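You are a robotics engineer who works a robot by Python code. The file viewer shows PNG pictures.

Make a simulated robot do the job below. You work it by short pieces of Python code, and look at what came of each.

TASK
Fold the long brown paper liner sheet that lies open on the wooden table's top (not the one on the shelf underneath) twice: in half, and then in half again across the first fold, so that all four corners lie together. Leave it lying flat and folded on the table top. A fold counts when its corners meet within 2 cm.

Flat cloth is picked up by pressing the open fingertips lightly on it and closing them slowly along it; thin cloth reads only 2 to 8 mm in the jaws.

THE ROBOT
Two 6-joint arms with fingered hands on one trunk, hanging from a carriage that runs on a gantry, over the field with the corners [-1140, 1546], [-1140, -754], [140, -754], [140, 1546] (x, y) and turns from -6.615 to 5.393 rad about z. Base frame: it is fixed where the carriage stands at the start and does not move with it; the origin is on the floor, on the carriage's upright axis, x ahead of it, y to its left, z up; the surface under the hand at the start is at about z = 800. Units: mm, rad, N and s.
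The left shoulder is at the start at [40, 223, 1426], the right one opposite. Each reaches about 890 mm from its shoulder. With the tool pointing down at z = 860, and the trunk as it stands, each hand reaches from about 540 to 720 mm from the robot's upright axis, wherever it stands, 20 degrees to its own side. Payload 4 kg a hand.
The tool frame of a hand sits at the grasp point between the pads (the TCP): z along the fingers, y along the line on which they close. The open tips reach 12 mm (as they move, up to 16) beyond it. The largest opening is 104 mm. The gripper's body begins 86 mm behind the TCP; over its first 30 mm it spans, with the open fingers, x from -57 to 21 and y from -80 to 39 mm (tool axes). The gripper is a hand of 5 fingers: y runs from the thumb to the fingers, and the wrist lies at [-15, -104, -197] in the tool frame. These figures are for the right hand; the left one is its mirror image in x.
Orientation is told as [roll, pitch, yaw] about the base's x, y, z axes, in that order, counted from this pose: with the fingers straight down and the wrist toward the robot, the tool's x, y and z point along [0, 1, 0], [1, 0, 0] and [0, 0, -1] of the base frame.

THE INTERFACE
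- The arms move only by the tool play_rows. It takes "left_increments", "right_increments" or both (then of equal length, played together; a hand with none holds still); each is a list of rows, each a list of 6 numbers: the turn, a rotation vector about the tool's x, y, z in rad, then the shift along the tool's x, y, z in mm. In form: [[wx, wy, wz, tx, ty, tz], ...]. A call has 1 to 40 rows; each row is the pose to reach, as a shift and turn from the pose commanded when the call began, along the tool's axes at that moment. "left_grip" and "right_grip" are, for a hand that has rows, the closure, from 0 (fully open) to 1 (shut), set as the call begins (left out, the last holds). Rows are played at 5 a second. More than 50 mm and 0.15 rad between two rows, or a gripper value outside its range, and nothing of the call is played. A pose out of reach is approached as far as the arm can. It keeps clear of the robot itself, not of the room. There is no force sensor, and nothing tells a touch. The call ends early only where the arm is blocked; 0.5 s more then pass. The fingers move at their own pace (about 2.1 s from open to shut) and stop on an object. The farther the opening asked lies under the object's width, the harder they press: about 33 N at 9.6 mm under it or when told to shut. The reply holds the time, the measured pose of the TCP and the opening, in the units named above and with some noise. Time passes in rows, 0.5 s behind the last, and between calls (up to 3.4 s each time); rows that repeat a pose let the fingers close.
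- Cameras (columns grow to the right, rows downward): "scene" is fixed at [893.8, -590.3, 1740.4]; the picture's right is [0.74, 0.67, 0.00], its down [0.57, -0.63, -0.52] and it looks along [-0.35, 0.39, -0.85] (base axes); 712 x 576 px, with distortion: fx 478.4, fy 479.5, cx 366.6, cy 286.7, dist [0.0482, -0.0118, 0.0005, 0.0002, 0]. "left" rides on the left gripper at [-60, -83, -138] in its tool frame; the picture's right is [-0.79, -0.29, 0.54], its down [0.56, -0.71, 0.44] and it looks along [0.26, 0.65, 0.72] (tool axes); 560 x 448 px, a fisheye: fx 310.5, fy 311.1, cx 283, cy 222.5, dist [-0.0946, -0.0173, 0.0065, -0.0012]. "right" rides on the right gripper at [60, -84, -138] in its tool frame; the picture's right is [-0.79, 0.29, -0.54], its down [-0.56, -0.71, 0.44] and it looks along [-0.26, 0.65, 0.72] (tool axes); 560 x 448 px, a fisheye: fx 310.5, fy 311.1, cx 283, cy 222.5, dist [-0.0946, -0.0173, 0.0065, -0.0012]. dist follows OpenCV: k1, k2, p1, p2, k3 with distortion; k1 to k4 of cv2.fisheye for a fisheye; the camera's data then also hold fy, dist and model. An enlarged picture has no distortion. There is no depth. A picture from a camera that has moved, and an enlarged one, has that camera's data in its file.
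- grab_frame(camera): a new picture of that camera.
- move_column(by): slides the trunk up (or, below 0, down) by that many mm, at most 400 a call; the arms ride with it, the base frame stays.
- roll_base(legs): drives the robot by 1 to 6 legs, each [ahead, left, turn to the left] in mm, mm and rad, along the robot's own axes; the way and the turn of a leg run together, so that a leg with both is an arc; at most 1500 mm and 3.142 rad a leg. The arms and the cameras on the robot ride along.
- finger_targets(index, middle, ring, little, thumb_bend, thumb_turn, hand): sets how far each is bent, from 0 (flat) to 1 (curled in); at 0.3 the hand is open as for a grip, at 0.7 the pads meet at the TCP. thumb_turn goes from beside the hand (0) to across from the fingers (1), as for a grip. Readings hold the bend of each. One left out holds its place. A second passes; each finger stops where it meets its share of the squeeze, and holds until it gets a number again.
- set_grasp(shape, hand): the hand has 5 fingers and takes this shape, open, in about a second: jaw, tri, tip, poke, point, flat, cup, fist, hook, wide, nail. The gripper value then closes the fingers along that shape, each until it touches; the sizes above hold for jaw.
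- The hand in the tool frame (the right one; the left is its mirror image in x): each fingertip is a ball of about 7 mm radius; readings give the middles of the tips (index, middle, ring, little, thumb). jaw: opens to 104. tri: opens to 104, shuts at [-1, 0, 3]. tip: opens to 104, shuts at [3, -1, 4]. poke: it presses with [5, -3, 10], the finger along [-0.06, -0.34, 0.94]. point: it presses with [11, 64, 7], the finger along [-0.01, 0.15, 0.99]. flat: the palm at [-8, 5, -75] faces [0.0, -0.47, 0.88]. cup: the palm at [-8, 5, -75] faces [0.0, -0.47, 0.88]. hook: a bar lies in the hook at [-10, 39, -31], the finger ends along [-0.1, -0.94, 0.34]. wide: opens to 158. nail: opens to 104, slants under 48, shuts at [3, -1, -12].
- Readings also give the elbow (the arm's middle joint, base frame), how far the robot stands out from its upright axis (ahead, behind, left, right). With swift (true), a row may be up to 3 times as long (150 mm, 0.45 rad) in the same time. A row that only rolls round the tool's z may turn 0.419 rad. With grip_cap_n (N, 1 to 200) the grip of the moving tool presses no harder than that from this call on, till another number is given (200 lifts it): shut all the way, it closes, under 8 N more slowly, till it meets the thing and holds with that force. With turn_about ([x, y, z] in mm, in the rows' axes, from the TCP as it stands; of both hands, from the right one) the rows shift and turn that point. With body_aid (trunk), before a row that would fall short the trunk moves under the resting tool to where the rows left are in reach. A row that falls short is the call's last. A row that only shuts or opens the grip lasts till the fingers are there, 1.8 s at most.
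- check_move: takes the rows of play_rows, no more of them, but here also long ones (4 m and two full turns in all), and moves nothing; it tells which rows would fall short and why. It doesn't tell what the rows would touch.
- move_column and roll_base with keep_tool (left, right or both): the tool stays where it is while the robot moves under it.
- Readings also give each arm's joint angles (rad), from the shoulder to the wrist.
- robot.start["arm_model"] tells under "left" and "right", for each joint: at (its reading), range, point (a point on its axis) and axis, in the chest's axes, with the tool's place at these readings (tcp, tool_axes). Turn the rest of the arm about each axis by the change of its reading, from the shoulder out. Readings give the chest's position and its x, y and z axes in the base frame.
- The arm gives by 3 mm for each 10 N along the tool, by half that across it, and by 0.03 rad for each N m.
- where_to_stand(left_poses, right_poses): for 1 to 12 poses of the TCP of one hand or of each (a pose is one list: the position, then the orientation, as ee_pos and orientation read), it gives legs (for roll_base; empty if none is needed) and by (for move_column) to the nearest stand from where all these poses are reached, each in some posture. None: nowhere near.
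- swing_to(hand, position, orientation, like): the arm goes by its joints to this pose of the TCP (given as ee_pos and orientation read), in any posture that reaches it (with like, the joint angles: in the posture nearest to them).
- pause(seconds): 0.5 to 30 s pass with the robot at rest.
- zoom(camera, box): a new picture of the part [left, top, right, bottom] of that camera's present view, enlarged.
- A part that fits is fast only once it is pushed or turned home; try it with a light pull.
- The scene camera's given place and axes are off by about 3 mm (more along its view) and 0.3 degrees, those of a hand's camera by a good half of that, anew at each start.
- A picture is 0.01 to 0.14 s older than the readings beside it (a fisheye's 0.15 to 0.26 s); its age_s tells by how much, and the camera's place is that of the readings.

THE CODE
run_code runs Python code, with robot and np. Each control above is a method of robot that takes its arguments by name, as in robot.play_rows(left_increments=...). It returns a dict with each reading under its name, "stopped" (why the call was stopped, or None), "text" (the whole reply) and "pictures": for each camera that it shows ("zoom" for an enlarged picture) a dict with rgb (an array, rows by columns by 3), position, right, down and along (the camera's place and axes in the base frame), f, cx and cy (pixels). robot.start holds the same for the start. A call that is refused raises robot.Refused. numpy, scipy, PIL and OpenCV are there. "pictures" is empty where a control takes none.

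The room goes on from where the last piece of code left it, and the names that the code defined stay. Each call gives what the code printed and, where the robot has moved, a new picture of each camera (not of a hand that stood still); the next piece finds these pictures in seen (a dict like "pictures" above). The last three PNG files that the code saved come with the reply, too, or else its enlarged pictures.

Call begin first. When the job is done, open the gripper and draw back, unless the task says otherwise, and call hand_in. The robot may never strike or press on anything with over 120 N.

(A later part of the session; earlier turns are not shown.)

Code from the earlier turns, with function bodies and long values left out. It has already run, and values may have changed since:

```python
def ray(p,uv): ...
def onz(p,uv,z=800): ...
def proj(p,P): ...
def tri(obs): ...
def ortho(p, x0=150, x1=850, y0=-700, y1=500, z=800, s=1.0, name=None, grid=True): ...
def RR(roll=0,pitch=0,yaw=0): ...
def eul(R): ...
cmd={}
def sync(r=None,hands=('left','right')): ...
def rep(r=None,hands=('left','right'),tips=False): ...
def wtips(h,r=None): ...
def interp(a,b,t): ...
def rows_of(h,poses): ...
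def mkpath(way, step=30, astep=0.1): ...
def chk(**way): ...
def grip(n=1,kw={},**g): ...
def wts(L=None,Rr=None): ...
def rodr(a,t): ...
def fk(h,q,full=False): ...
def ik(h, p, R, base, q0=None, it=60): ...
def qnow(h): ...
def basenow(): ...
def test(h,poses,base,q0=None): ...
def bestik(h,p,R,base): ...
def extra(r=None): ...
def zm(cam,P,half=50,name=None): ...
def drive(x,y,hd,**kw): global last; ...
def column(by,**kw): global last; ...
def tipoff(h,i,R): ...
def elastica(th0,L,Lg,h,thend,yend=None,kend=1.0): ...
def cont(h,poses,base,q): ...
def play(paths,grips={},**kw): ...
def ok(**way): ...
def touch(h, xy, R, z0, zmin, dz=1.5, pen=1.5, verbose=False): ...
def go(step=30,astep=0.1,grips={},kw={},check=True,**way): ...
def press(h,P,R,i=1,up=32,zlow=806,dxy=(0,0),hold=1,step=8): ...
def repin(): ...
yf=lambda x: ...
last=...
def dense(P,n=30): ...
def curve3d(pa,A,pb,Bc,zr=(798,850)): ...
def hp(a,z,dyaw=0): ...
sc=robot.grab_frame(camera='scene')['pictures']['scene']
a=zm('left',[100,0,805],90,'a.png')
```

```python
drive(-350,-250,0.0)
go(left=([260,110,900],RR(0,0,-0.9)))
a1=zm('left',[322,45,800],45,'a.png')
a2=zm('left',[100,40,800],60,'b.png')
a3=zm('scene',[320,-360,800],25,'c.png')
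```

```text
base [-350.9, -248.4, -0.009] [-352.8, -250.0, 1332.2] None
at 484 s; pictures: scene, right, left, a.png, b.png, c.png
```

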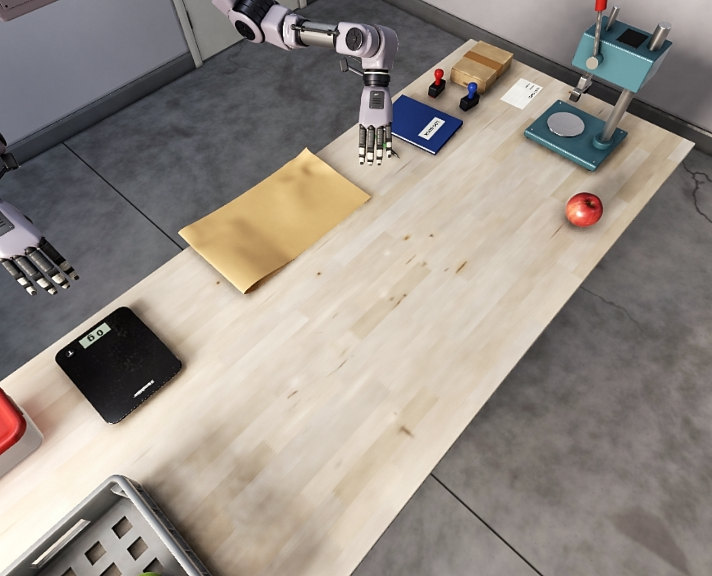

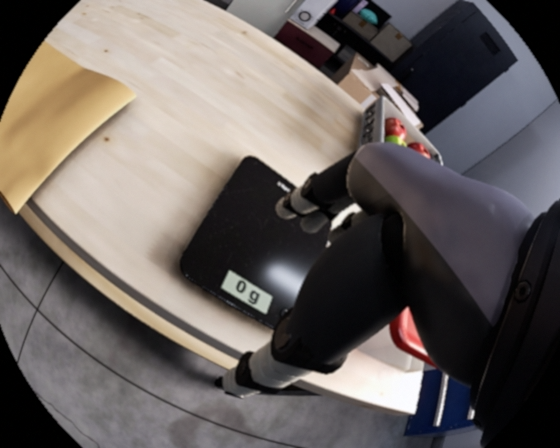

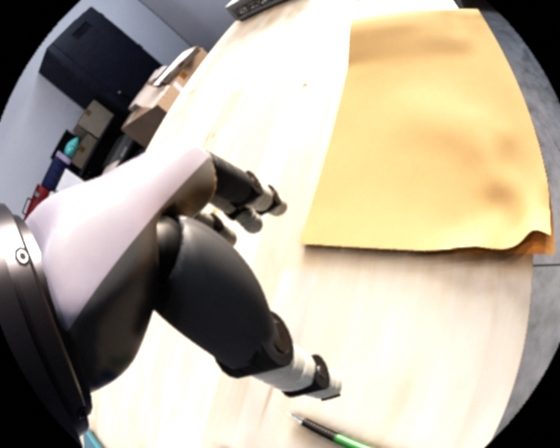

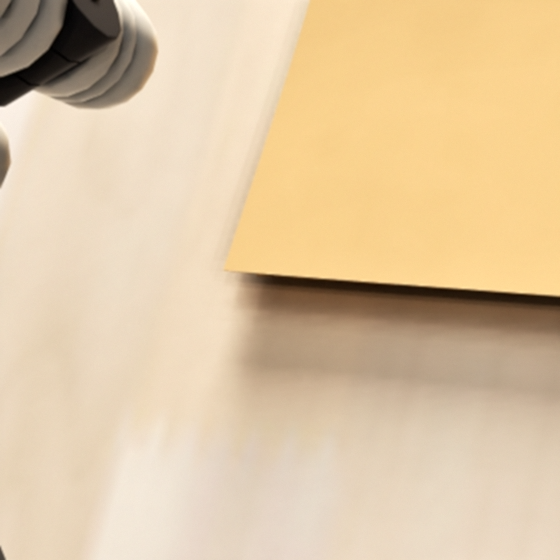

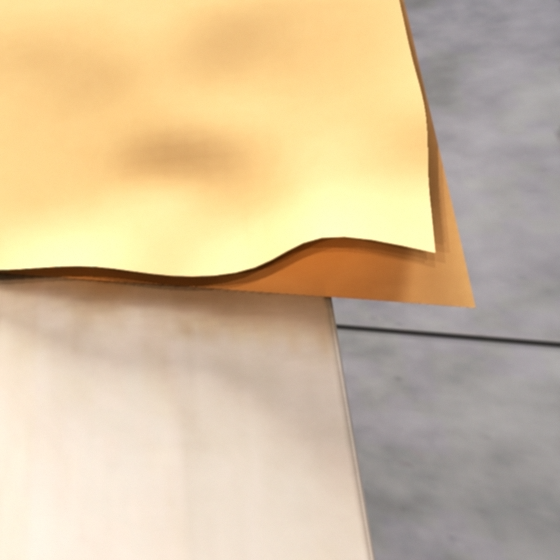

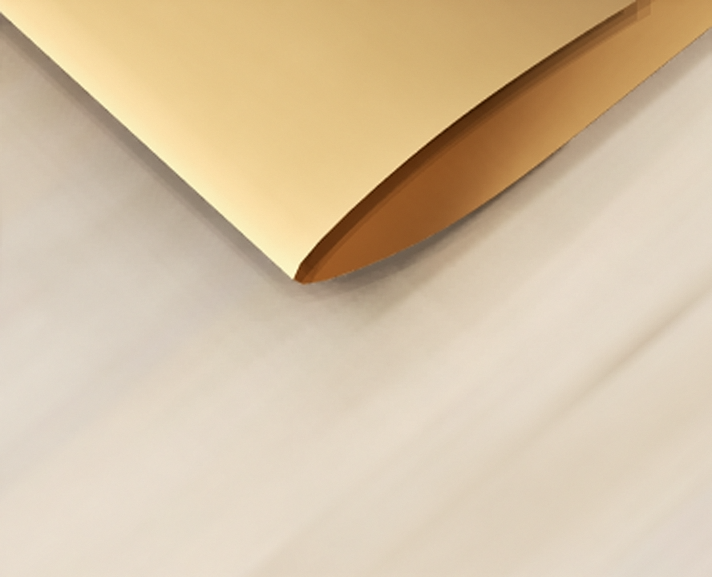

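```python
print('far top',onz(a1,[[225,270]],802),'edge',onz(a2,[[331,297],[372,559]],800),'bottom near',onz(a2,[[474,307]],801))
print(tri([(a2,[474,307]),(a,[171,406])]), tri([(a2,[331,297]),(a,[122,371])]))
print('top corner',tri([(a2,[435,252]),(a,[118,337])]),'apex',tri([(a2,[330,238]),(a,[96,310])]))
print('scene far edge',onz(seen['scene'],[[371,197]],801),onz(a3,[[567,143]],800))
```

```text
far top [[330.6  45.4 802. ]] edge [[ 99.9  50.2 800. ]
 [100.6 124.1 800. ]] bottom near [[ 73.5  51.  801. ]]
(array([ 73.2,  50.6, 800. ]), [0.06278573217860167, 0.06278573217859677]) (array([100. ,  50.8, 800.3]), [0.395279451619525, 0.39527945161948064])
top corner (array([ 87.9,  47. , 829.5]), [0.15008620054742006, 0.15008620054740104]) apex (array([105.6,  43. , 829.2]), [0.026389343900613236, 0.026389343900571453])
scene far edge [[330.2  47.  801. ]] [[ 323.3 -318.2  800. ]]
at 484 s; pictures: none, as the robot has not moved
```

```python
Rd=RR(0,-0.02,-1.57)
go(left=[([215,-60,870],Rd),([215,-60,820],Rd)],step=20)
go(left=([215,-60,810.8],Rd),step=3); rep(hands=['left'],tips=True)
go(left=([198.5,-60,810.8],RR(0,-0.02,-1.555)),step=2); rep(hands=['left'],tips=True)
go(left=[(cmd['left'][0]+[0,0,50],None),([110,130,890],RR(0,-0.1,-0.6))],step=20)
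a2=zm('left',[95,30,800],70,'b.png')
sc=robot.grab_frame(camera='scene')['pictures']['scene']
ortho(sc,x0=0,x1=400,y0=-450,y1=150,s=1.7,name='o.png');
```

```text
left [215.7 -61.4 810.5] d [ 0.7 -1.4 -0.3] ori [-0.001, -0.015, -1.569] w 96.3 bend [0.3, 0.3, 0.3, 0.31, 0.35, 0.98]
   tips [[204.3, -119.4, 808.2], [225.8, -121.2, 808.1], [247.1, -120.1, 810.9], [269.9, -113.3, 828.0], [216.1, -2.7, 808.5]]
left [199.6 -60.  811.1] d [1.1 0.  0.3] ori [0.003, -0.018, -1.561] w 100.3 bend [0.3, 0.3, 0.3, 0.31, 0.18, 0.98]
   tips [[189.9, -118.7, 809.6], [210.0, -119.2, 807.9], [231.5, -118.5, 811.8], [254.2, -111.5, 829.0], [199.0, -0.1, 809.4]]
at 497 s; pictures: scene, left, b.png, o.png
```

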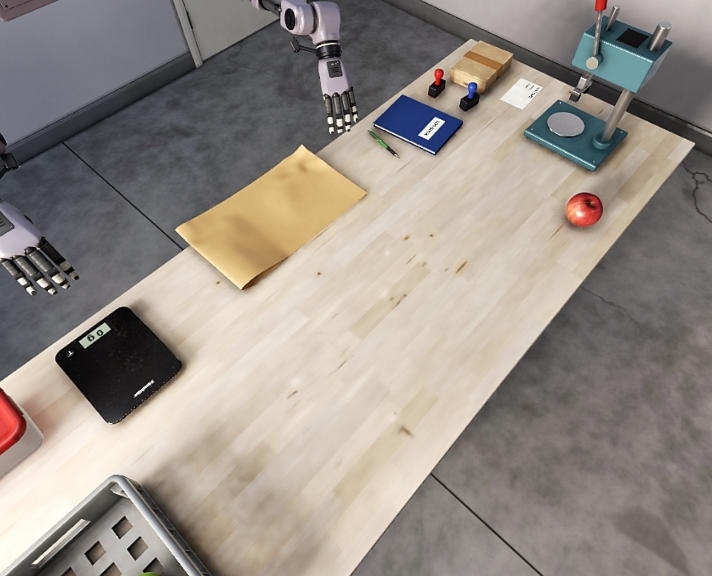

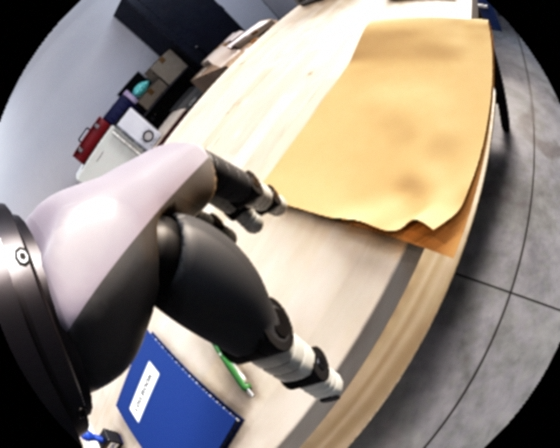

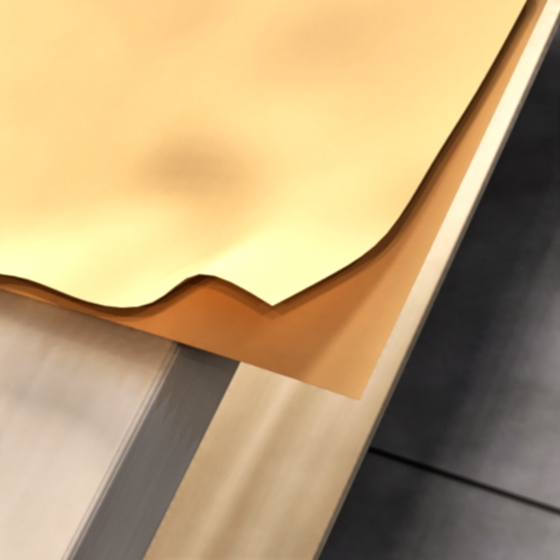

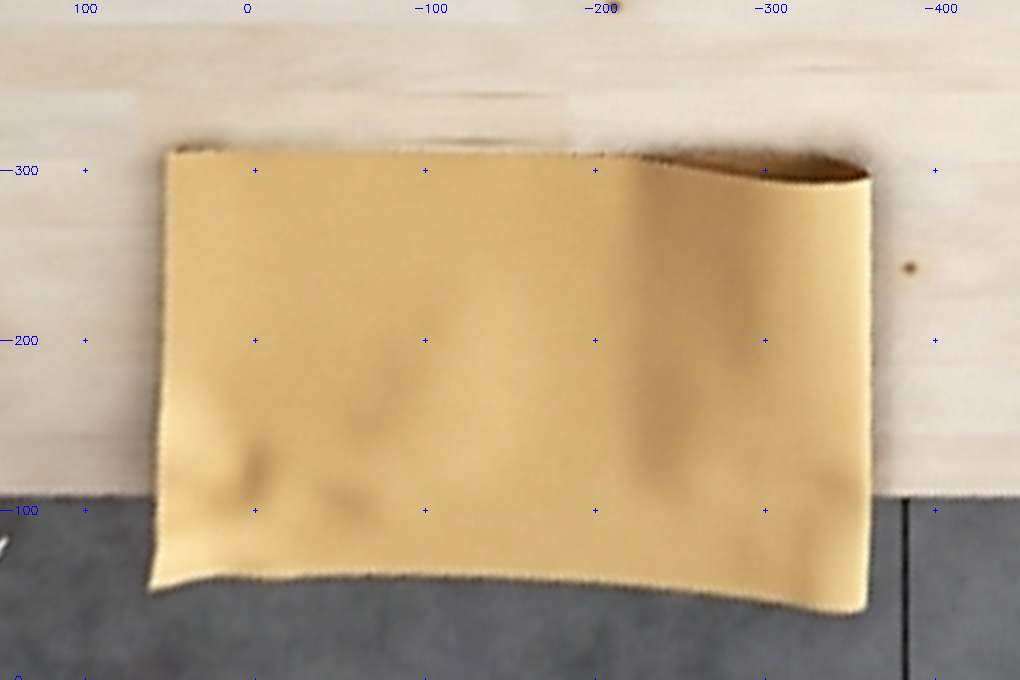

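```python
print(onz(a2,[[177,344],[361,400]],800))
INS=(np.array([110,130,890.]),RR(0,-0.1,-0.6))
go(left=([100,30,880],RR(0,0,0)),grips={'left':0.76}); grip(n=6,left=0.76); print(last['left_fingertips'])
ft=np.array(last['left_fingertips']); Fm=(ft[0]+ft[1])/2; Fm[0]=0
def wp(x,y,z,p): 
    R=RR(0,p,0); return (np.array([x,y,z])-R@Fm,R)
go(left=[wp(119,31,845,0.1),wp(119,31,812,0.02)],step=6)
go(left=[wp(119,31,807,0.0)],step=3); rep(hands=['left'],tips=True)
a=zm('left',[95,30,800],90,'a.png'); b=zm('scene',[100,20,800],35,'b.png')
```

```text
[[ 99.7  52.3 800. ]
 [ 54.5  52.8 800. ]]
[[-7.3, 19.6, 3.4], [11.1, 19.5, 4.3], [28.0, 20.3, 1.3], [47.3, 21.2, -11.4], [0.3, -20.8, 2.2]]
left [ 99.6  30.8 812.3] d [ 0.1 -0.2  1.4] ori [0.0, -0.006, -0.005] w 26.0 bend [0.61, 0.61, 0.61, 0.62, 0.6, 1.0]
   tips [[119.3, 23.7, 809.0], [118.5, 41.5, 809.1], [117.7, 58.4, 811.4], [118.9, 77.6, 825.0], [78.8, 31.0, 809.0]]
at 507 s; pictures: scene, left, a.png, b.png
```

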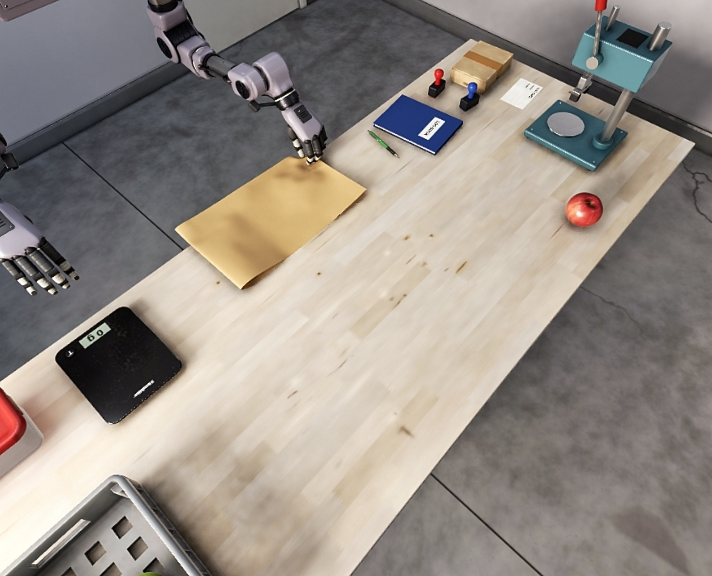

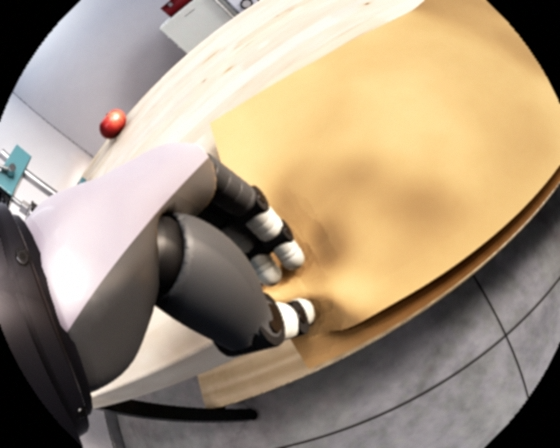

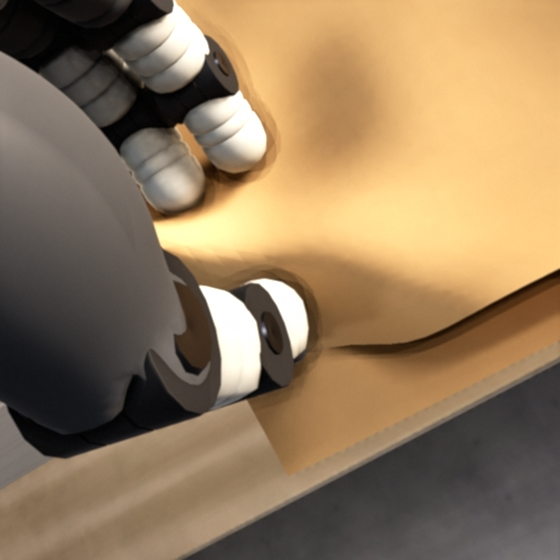

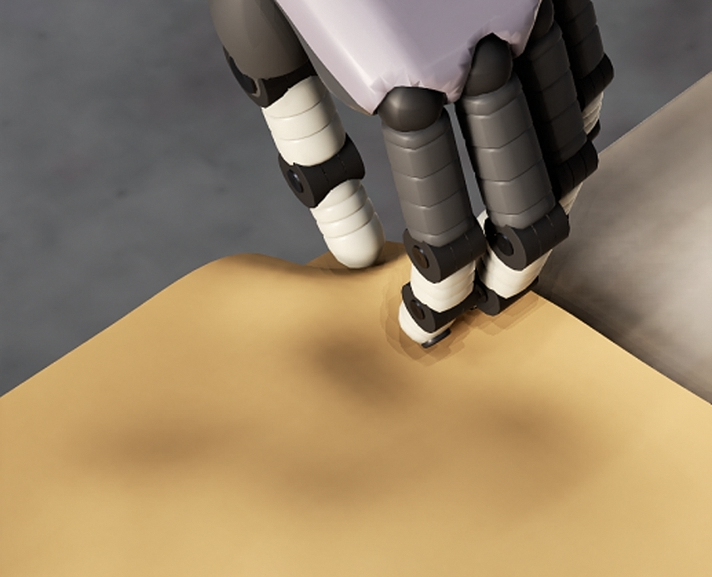

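```python
for z_ in (802,810,818): print(z_,onz(a,[[325,348],[400,347],[480,310],[559,270]],z_).round(1).tolist())
print('bottom',onz(a,[[290,475],[420,412],[559,342]],800))
print(curve3d(a,[[325,348],[360,349],[400,347],[440,333],[480,310],[520,289],[559,270]],b,[[0,398],[100,331],[190,269],[220,256],[250,253],[280,259],[310,264]]))
c=zm('scene',[310,40,800],25,'c.png')
```

```text
802 [[70.9, 25.6, 802.0], [64.4, 12.3, 802.0], [63.3, -3.5, 802.0], [62.8, -18.5, 802.0]]
810 [[67.9, 22.7, 810.0], [61.7, 10.1, 810.0], [60.7, -4.9, 810.0], [60.2, -19.1, 810.0]]
818 [[64.8, 19.7, 818.0], [59.0, 7.8, 818.0], [58.0, -6.3, 818.0], [57.5, -19.6, 818.0]]
bottom [[ 54.8  41.9 800. ]
 [ 53.9  14.5 800. ]
 [ 53.4 -12.1 800. ]]
[[ 72.5  27.1 798.   27.5]
 [ 69.   20.6 798.   16.9]
 [ 65.8  13.4 798.    3.3]
 [ 63.7   4.9 800.5   0.3]
 [ 63.1  -3.6 802.5   0.6]
 [ 62.8 -11.4 803.    0.2]
 [ 62.5 -18.6 802.8   1.1]]
at 510 s; pictures: c.png
```

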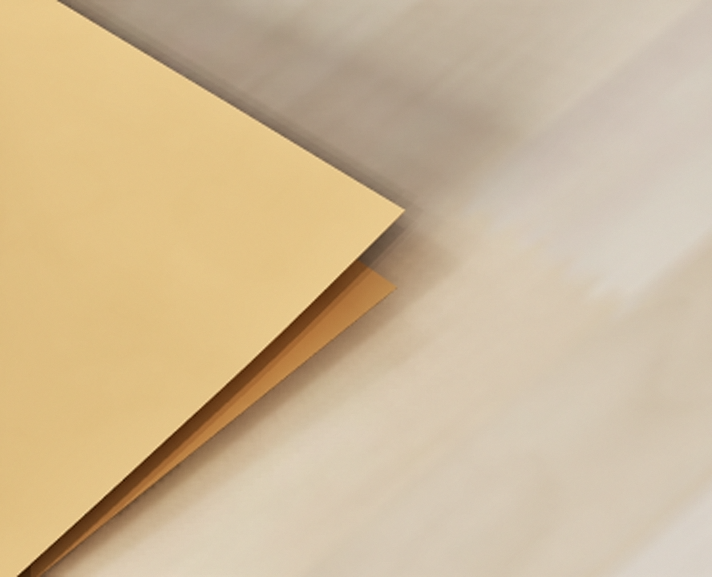

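```python
go(left=[wp(119,31,815,0.3),wp(121,35,845,0.6)],step=6)
grip(n=4,left=0.81); ft=np.array(last['left_fingertips']); Fm=(ft[0]+ft[1])/2; Fm[0]=0; print(ft)
go(left=[wp(124,35,814,0.7),wp(124,35,807.5,0.7)],step=5); rep(hands=['left'],tips=True)
a=zm('left',[95,30,810],90,'a.png'); b=zm('scene',[100,20,800],35,'b.png')
```

```text
[[ -7.3  16.6   4.2]
 [  9.9  17.4   3.5]
 [ 27.   18.    0.8]
 [ 46.7  17.9 -12.2]
 [  0.2 -16.8   2.2]]
left [114.8  35.2 822.8] d [1.3 0.2 1.4] ori [-0.005, 0.697, -0.002] w 19.5 bend [0.62, 0.65, 0.62, 0.62, 0.61, 1.0]
   tips [[124.8, 27.9, 809.0], [123.1, 45.0, 812.1], [128.1, 62.2, 810.5], [136.3, 81.9, 820.5], [99.6, 34.9, 832.0]]
at 518 s; pictures: scene, left, a.png, b.png
```

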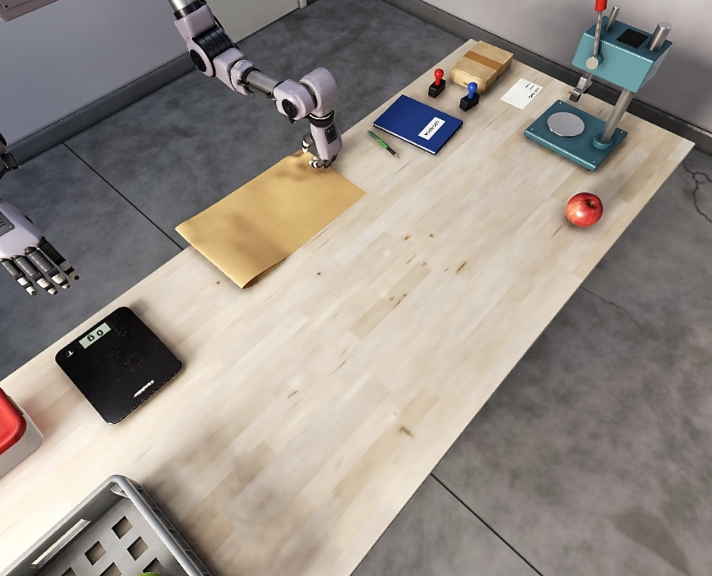

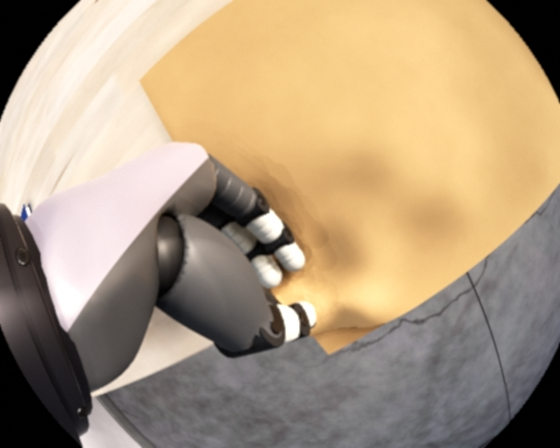

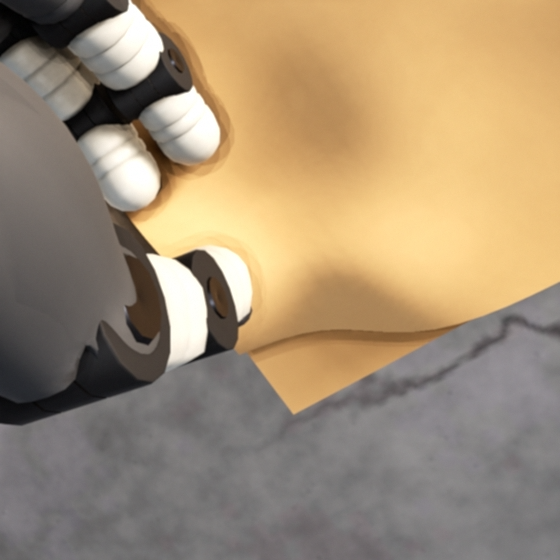

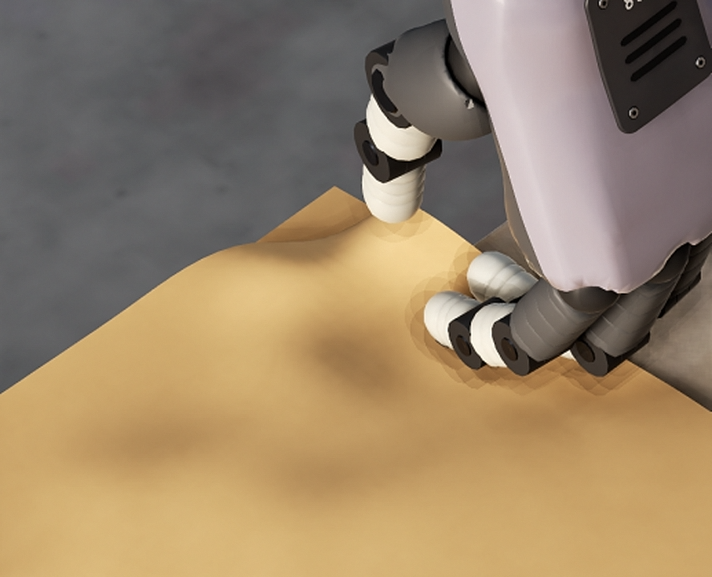

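```python
go(left=[wp(121.5,35,807.5,0.35),wp(119,35,807,0.0)],astep=0.05); rep(hands=['left'],tips=True)
a=zm('left',[95,30,810],90,'a.png'); b=zm('scene',[100,20,800],35,'b.png')
```

```text
left [104.   35.6 812.4] d [2.  0.6 1.5] ori [0.001, -0.007, -0.001] w 21.3 bend [0.62, 0.61, 0.62, 0.62, 0.61, 1.0]
   tips [[121.3, 28.5, 808.4], [122.6, 45.0, 808.4], [122.0, 62.6, 811.8], [121.9, 82.3, 824.8], [86.4, 35.3, 809.6]]
at 525 s; pictures: scene, left, a.png, b.png
```

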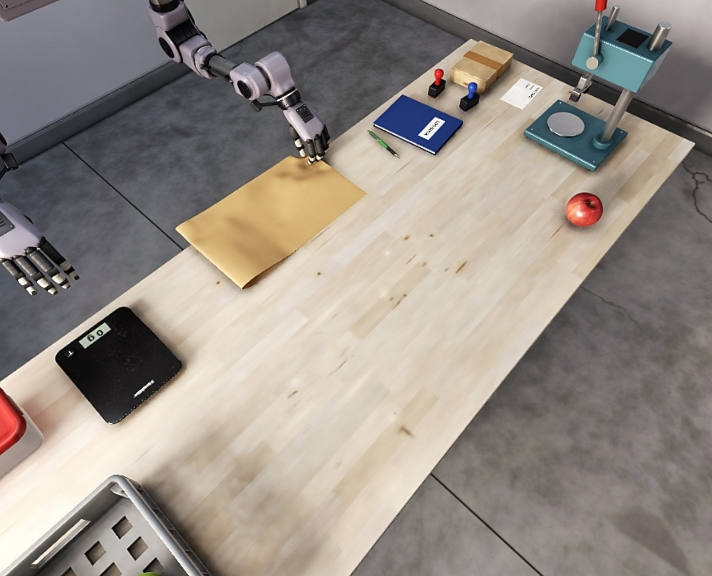

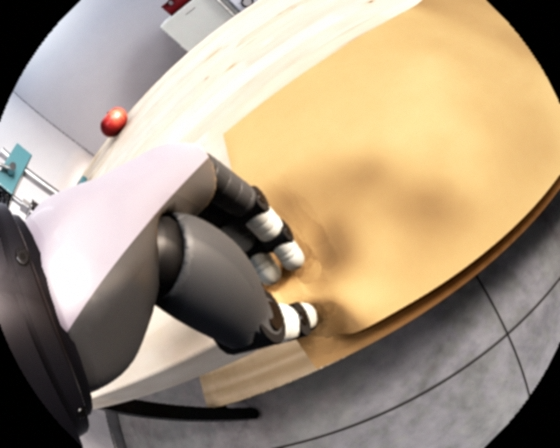

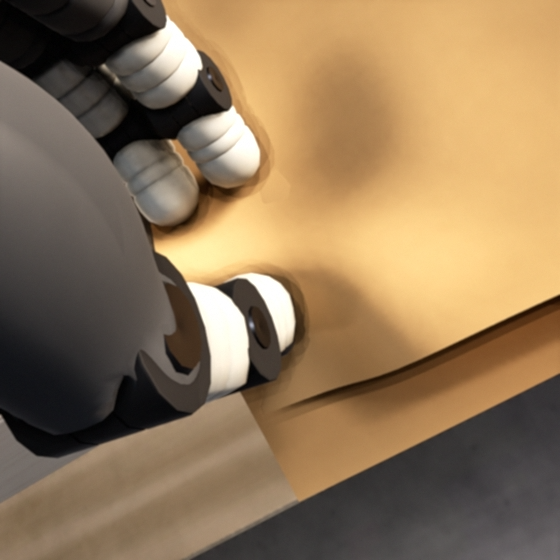

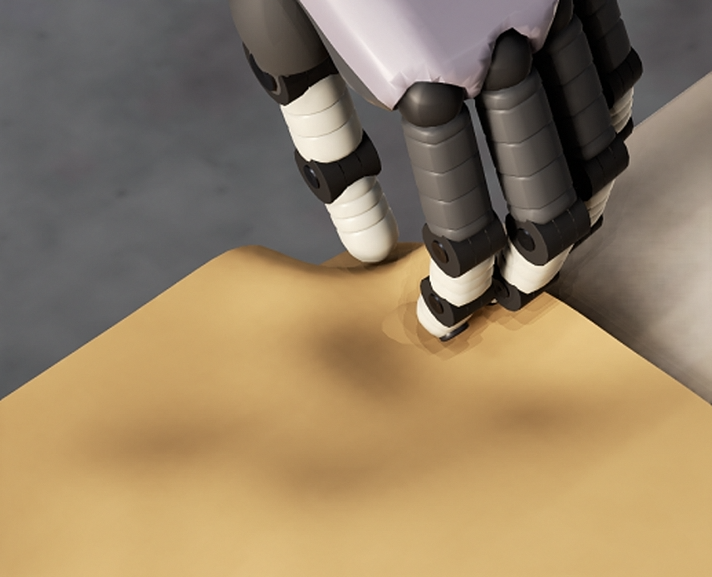

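```python
go(left=[wp(115.5,35,807,-0.5)],astep=0.05); rep(hands=['left'],tips=True)
a=zm('left',[90,30,795],90,'a.png')
go(left=[wp(119,35,807.5,0.0),wp(121,35,815,0.3),wp(121,40,860,0.3)],astep=0.08,step=10)
go(left=INS,grips={'left':0.5})
b=zm('left',[95,30,800],70,'b.png')
```

```text
left [ 99.1  36.9 803.5] d [0.4 1.9 1.3] ori [0.003, -0.5, -0.004] w 19.8 bend [0.63, 0.61, 0.62, 0.62, 0.63, 1.0]
   tips [[115.5, 29.9, 809.1], [117.4, 46.2, 808.8], [115.3, 63.8, 811.5], [109.1, 83.5, 822.9], [84.9, 36.7, 792.7]]
at 537 s; pictures: scene, left, a.png, b.png
```

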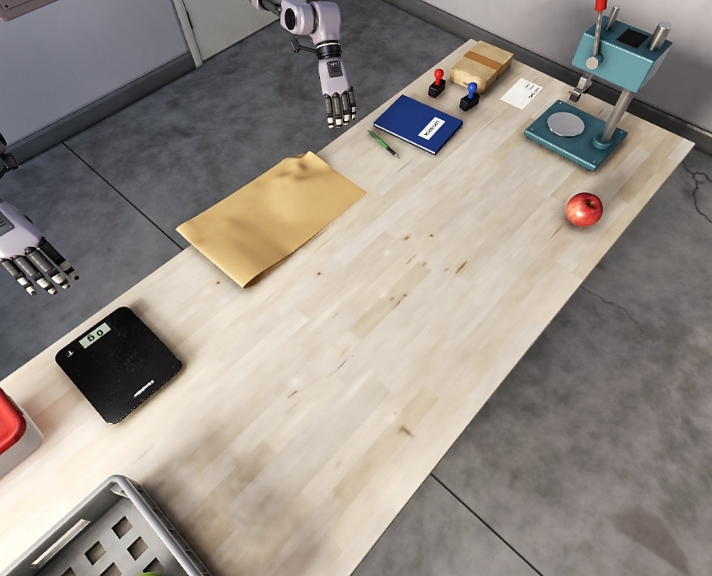

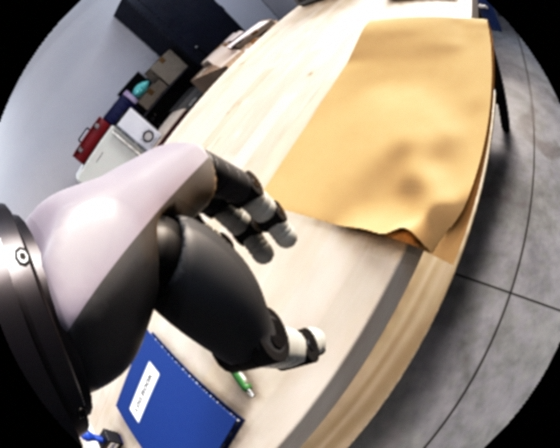

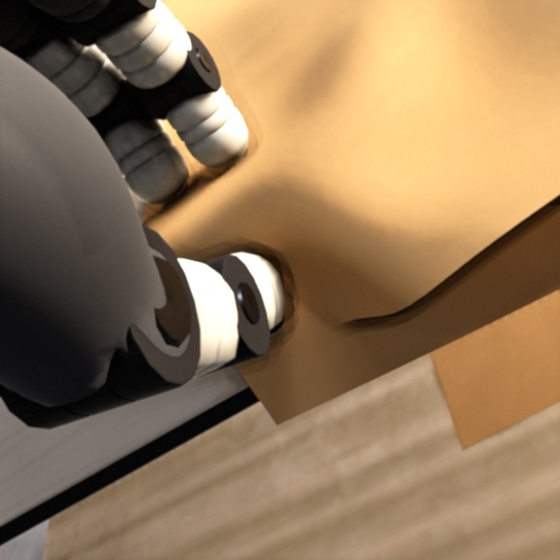

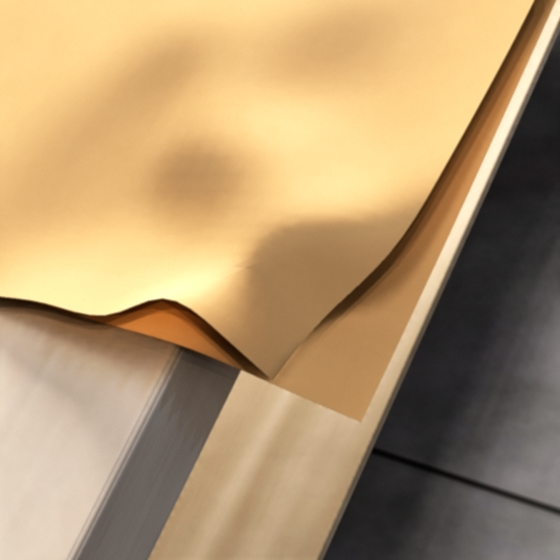

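```python
LOWL=(np.array([60,95,845.]),RR(0,-0.62,-1.45))
go(left=[([90,120,880],RR(0,-0.35,-1.1)),LOWL],grips={'left':0.7})
l1=zm('left',[120,50,805],90,'a.png')
l2=zm('left',[290,50,805],60,'b.png')
s1=zm('scene',[190,20,805],55,'c.png')
```

```text
at 543 s; pictures: scene, left, a.png, b.png, c.png
```

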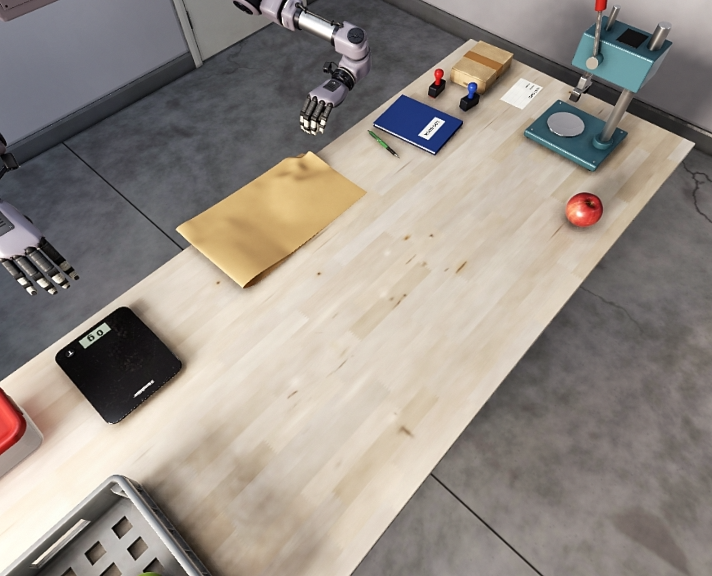

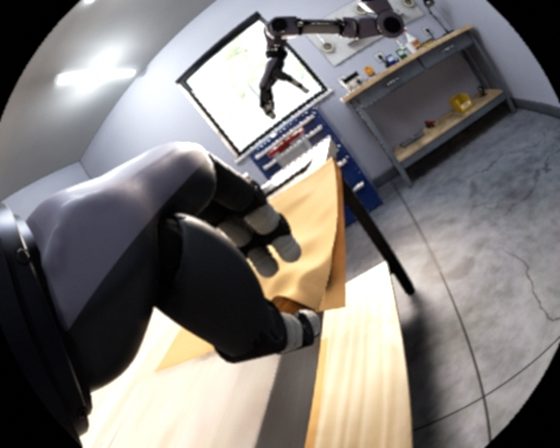

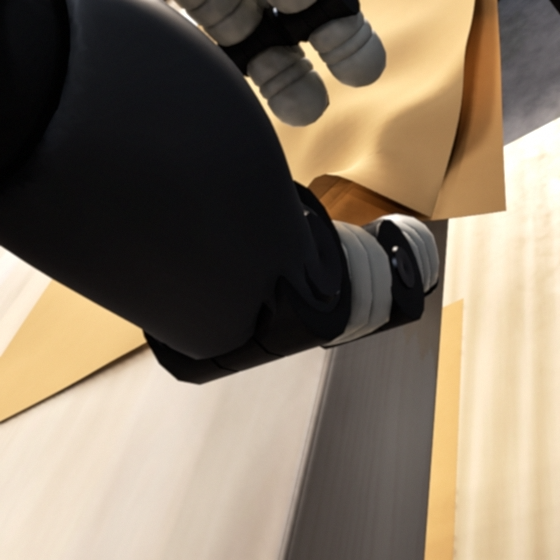

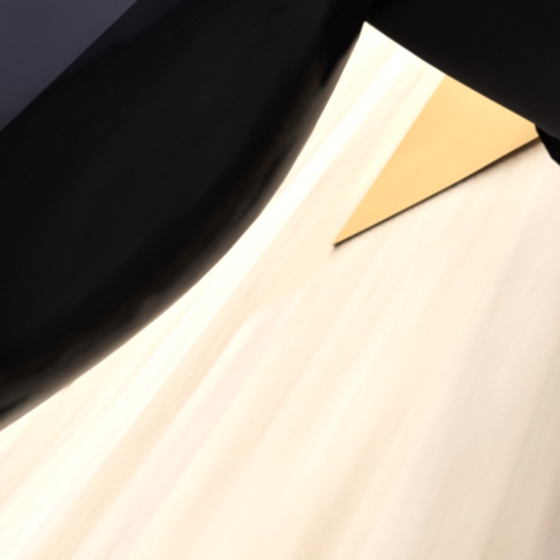

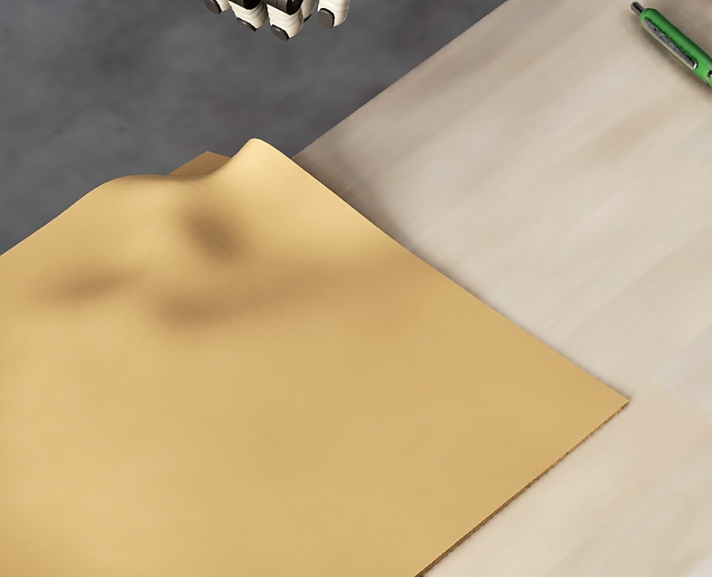

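```python
LOWL=(np.array([180,95,850.]),RR(0,-0.6,-1.45))
go(left=LOWL)
l1=zm('left',[105,45,805],70,'a.png')
print('apex',tri([(b,[165,300]),(s1,[255,139])]))
```

```text
left hand would fall short: row 1 (row 1: the arm is stretched; short by 38.0 mm and 0.0 rad; the last pose is in reach with the trunk moved by -50.0 mm; with body_aid the robot looks for a place from
Traceback (most recent call last):
  File "code89", line 3, in <module>
    go(left=LOWL)
    ~~^^^^^^^^^^^
  File "code36", line 6, in go
    if 'every row' not in t: print(t); raise RuntimeError('not in reach')
                                       ^^^^^^^^^^^^^^^^^^^^^^^^^^^^^^^^^^
RuntimeError: not in reach
at 545 s; pictures: scene
```

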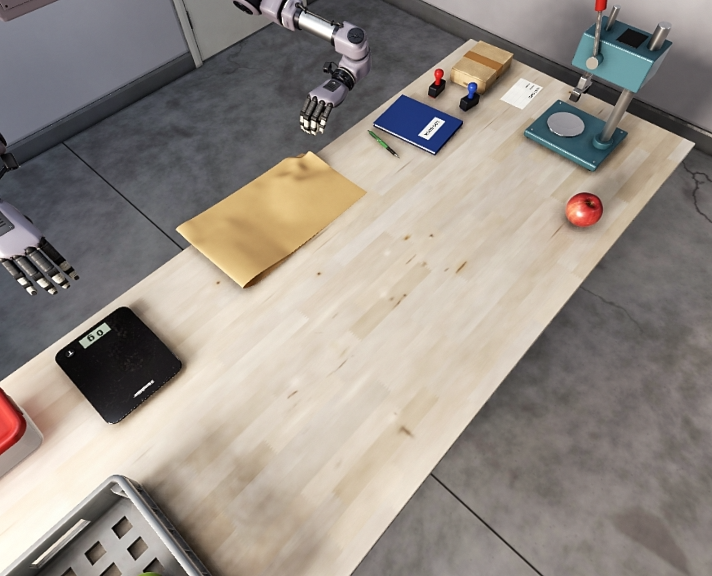

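```python
go(left=([60,95,900],None))
drive(-320,-200,0.0)
go(left=[([180,95,890],LOWL[1]),LOWL])
l1=zm('left',[105,45,805],70,'a.png')
print('apex',tri([(b,[165,300]),(s1,[255,139])]))
```

```text
base [-322.6, -205.0, -0.014] [-322.4, -204.0, 1331.2] None
apex (array([102.6,  46.5, 814.1]), [0.5868851230750078, 0.5868851230750565])
at 552 s; pictures: scene, right, left, a.png
```

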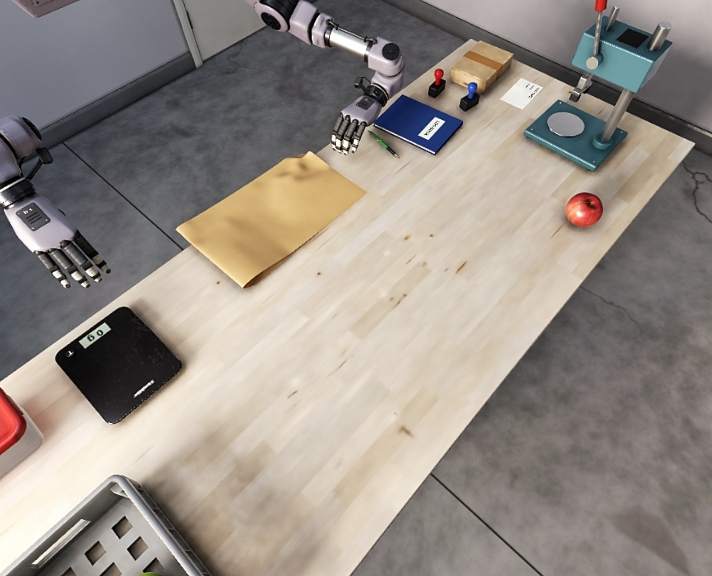

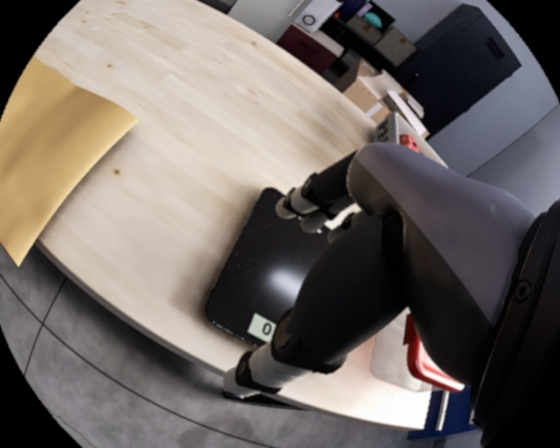

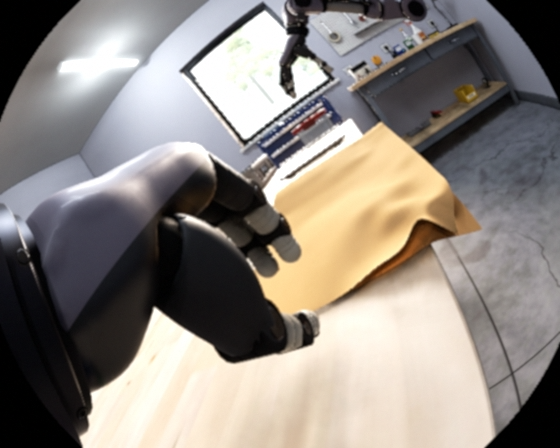

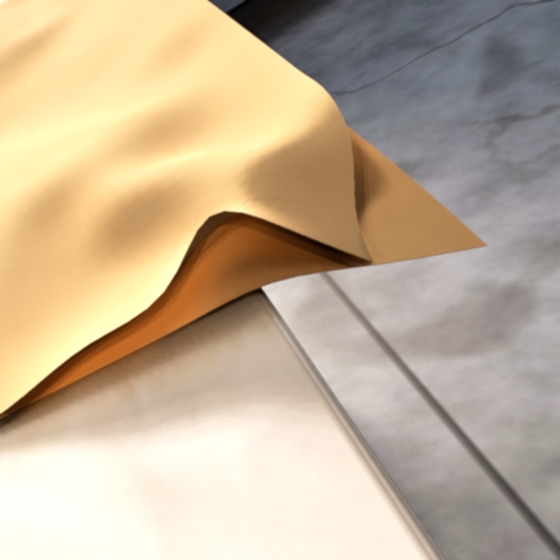

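```python
print('corner',tri([(l1,[372,262]),(b,[272,378])]),'bottom',tri([(l1,[486,246]),(b,[362,421])]),'apex',tri([(l1,[228,212]),(b,[168,300]),(s1,[255,139])]))
E=[[0,415],[40,380],[90,343],[130,320],[162,295],[185,255],[205,222],[228,212],[260,219],[310,239],[372,262]]
print(curve3d(l1,E,b,[[0,298],[50,305],[95,316],[125,312],[150,302],[168,300],[185,307],[220,336],[272,378]],zr=(780,840)))
print(curve3d(l1,[[372,262],[358,220],[353,170],[345,120],[325,88],[280,55],[210,0]],b,[[272,378],[320,322],[370,275],[405,235],[440,175],[490,90],[535,0]],zr=(780,840)))
```

```text
corner (array([ 78.3,  50. , 792.8]), [0.8010453590074353, 0.8010453590074215]) bottom (array([ 58.3,  50.9, 784.5]), [0.9796555974059573, 0.9796555974059475]) apex (array([100.5,  46.2, 816.2]), [3.48866983507478, 0.4782786382388232, 3.2728765285885366])
[[169.8  50.2 801.   28. ]
 [153.8  56.6 808.8   2.4]
 [138.8  55.9 811.    0.3]
 [128.2  55.4 811.2   0.6]
 [119.2  55.5 813.2   0.6]
 [110.2  56.1 819.8   0.5]
 [103.   53.8 823.2   0.2]
 [ 97.9  48.6 820.    0.3]
 [ 93.2  48.2 814.5   0.3]
 [ 86.9  48.9 804.8   0.2]
 [ 79.   49.9 793.2   0.2]]
[[ 77.8  40.  786.5   0.4]
 [ 71.8  11.2 780.2   0.2]
 [ 65.4   1.7 788.5   0.2]
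 [ 60.6  -0.7 801.2   0.6]
 [ 58.  -16.9 804.8   0.3]
 [ 56.6 -60.7 803.    0.6]
 [ 65.6 -59.3 832.   86.6]]
at 552 s; pictures: none, as the robot has not moved
```

```python
Rd=RR(0,-0.02,-1.57)
go(left=[([180,60,900],RR(0,-0.3,-1.5)),([215,-20,870],Rd)],grips={'left':0.0})
go(left=([215,-20,820],Rd),step=15)
go(left=([215,-20,810.8],Rd),step=3); rep(hands=['left'],tips=True)
go(left=([280,-20,810.8],Rd),step=4); rep(hands=['left'],tips=True)
go(left=[(cmd['left'][0]+[0,0,50],None),([170,130,890],RR(0,-0.1,-0.6))],step=20,grips={'left':0.0})
b=zm('left',[155,30,800],70,'b.png')
sc=robot.grab_frame(camera='scene')['pictures']['scene']
ortho(sc,x0=50,x1=450,y0=-450,y1=150,s=1.7,name='o.png');
s1=zm('scene',[170,30,805],30,'c.png')
```

```text
left [214.9 -17.7 811.9] d [-0.1  2.3  1.1] ori [0.0, -0.016, -1.568] w 99.2 bend [0.3, 0.3, 0.3, 0.34, 0.33, 0.98]
   tips [[203.5, -75.6, 809.5], [225.8, -76.8, 808.3], [245.6, -76.4, 812.1], [269.7, -68.1, 828.4], [214.6, 41.4, 809.2]]
left [277.8 -19.8 811.7] d [-2.2  0.2  0.9] ori [-0.002, -0.016, -1.568] w 99.2 bend [0.3, 0.3, 0.3, 0.34, 0.33, 0.98]
   tips [[266.4, -77.7, 809.3], [288.7, -78.9, 808.1], [308.5, -78.5, 811.9], [332.7, -70.2, 828.1], [277.5, 39.3, 809.0]]
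at 569 s; pictures: scene, left, b.png, o.png, c.png
```

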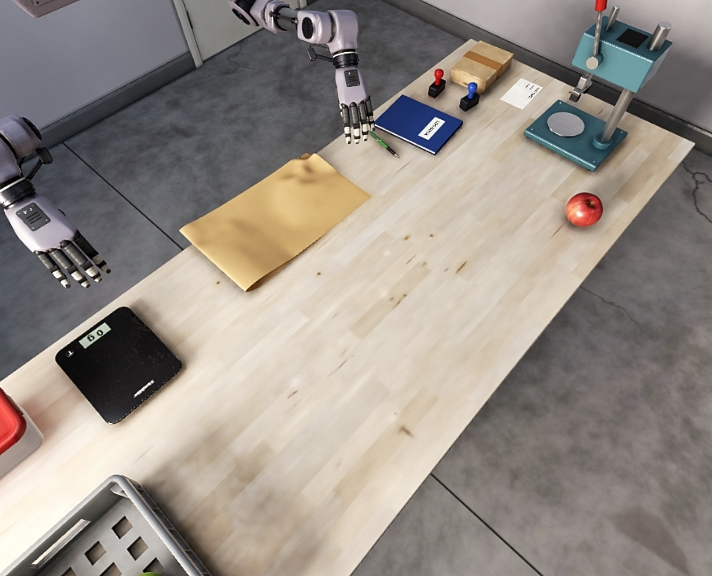

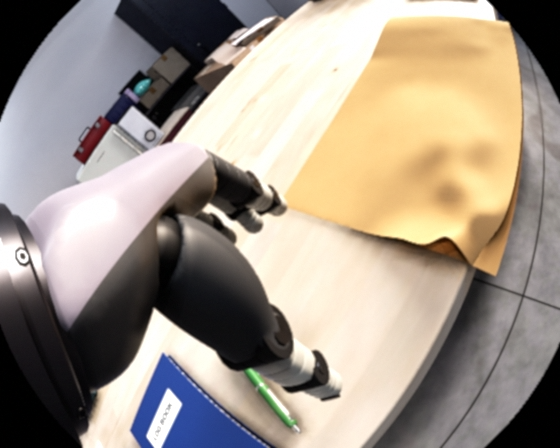

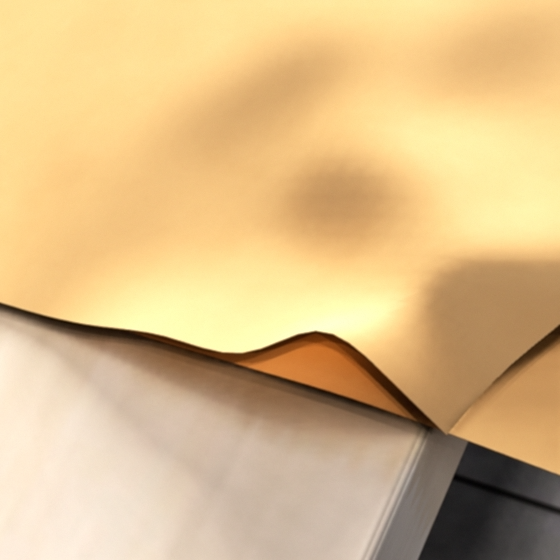

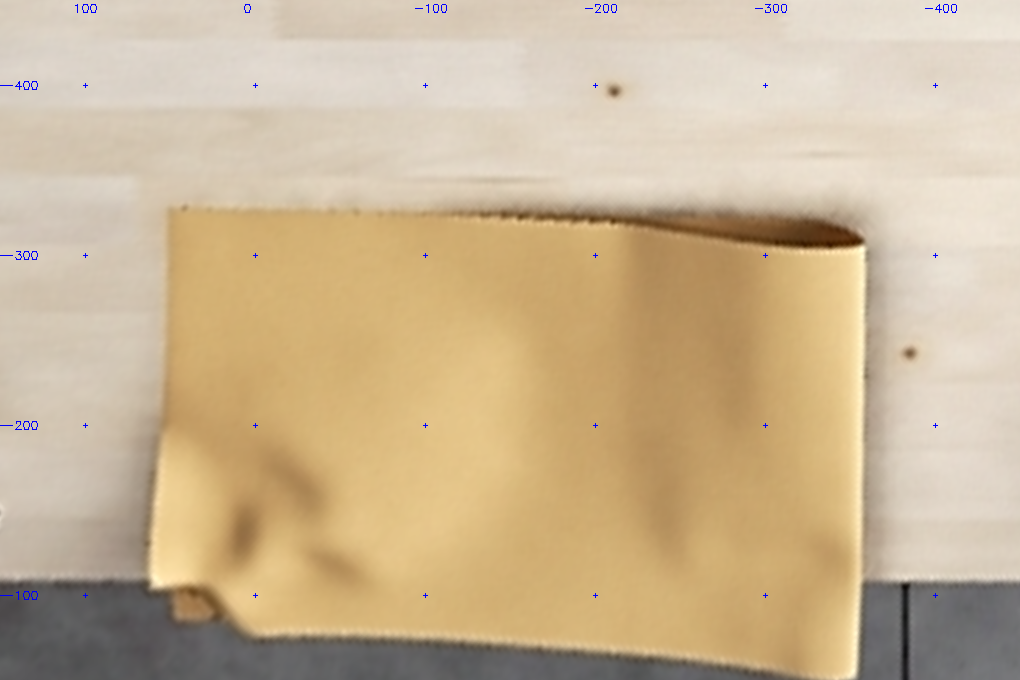

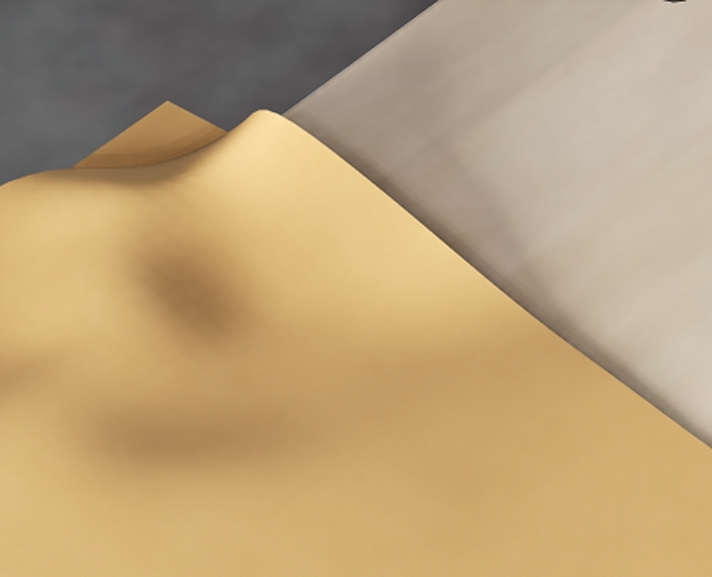

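```python
go(left=[([150,110,880],RR(0,-0.4,-1.0)),([130,85,835],RR(0,-0.7,-1.2))],grips={'left':0.8})
l1=zm('left',[98,45,800],45,'a.png')
```

```text
at 574 s; pictures: scene, left, a.png
```

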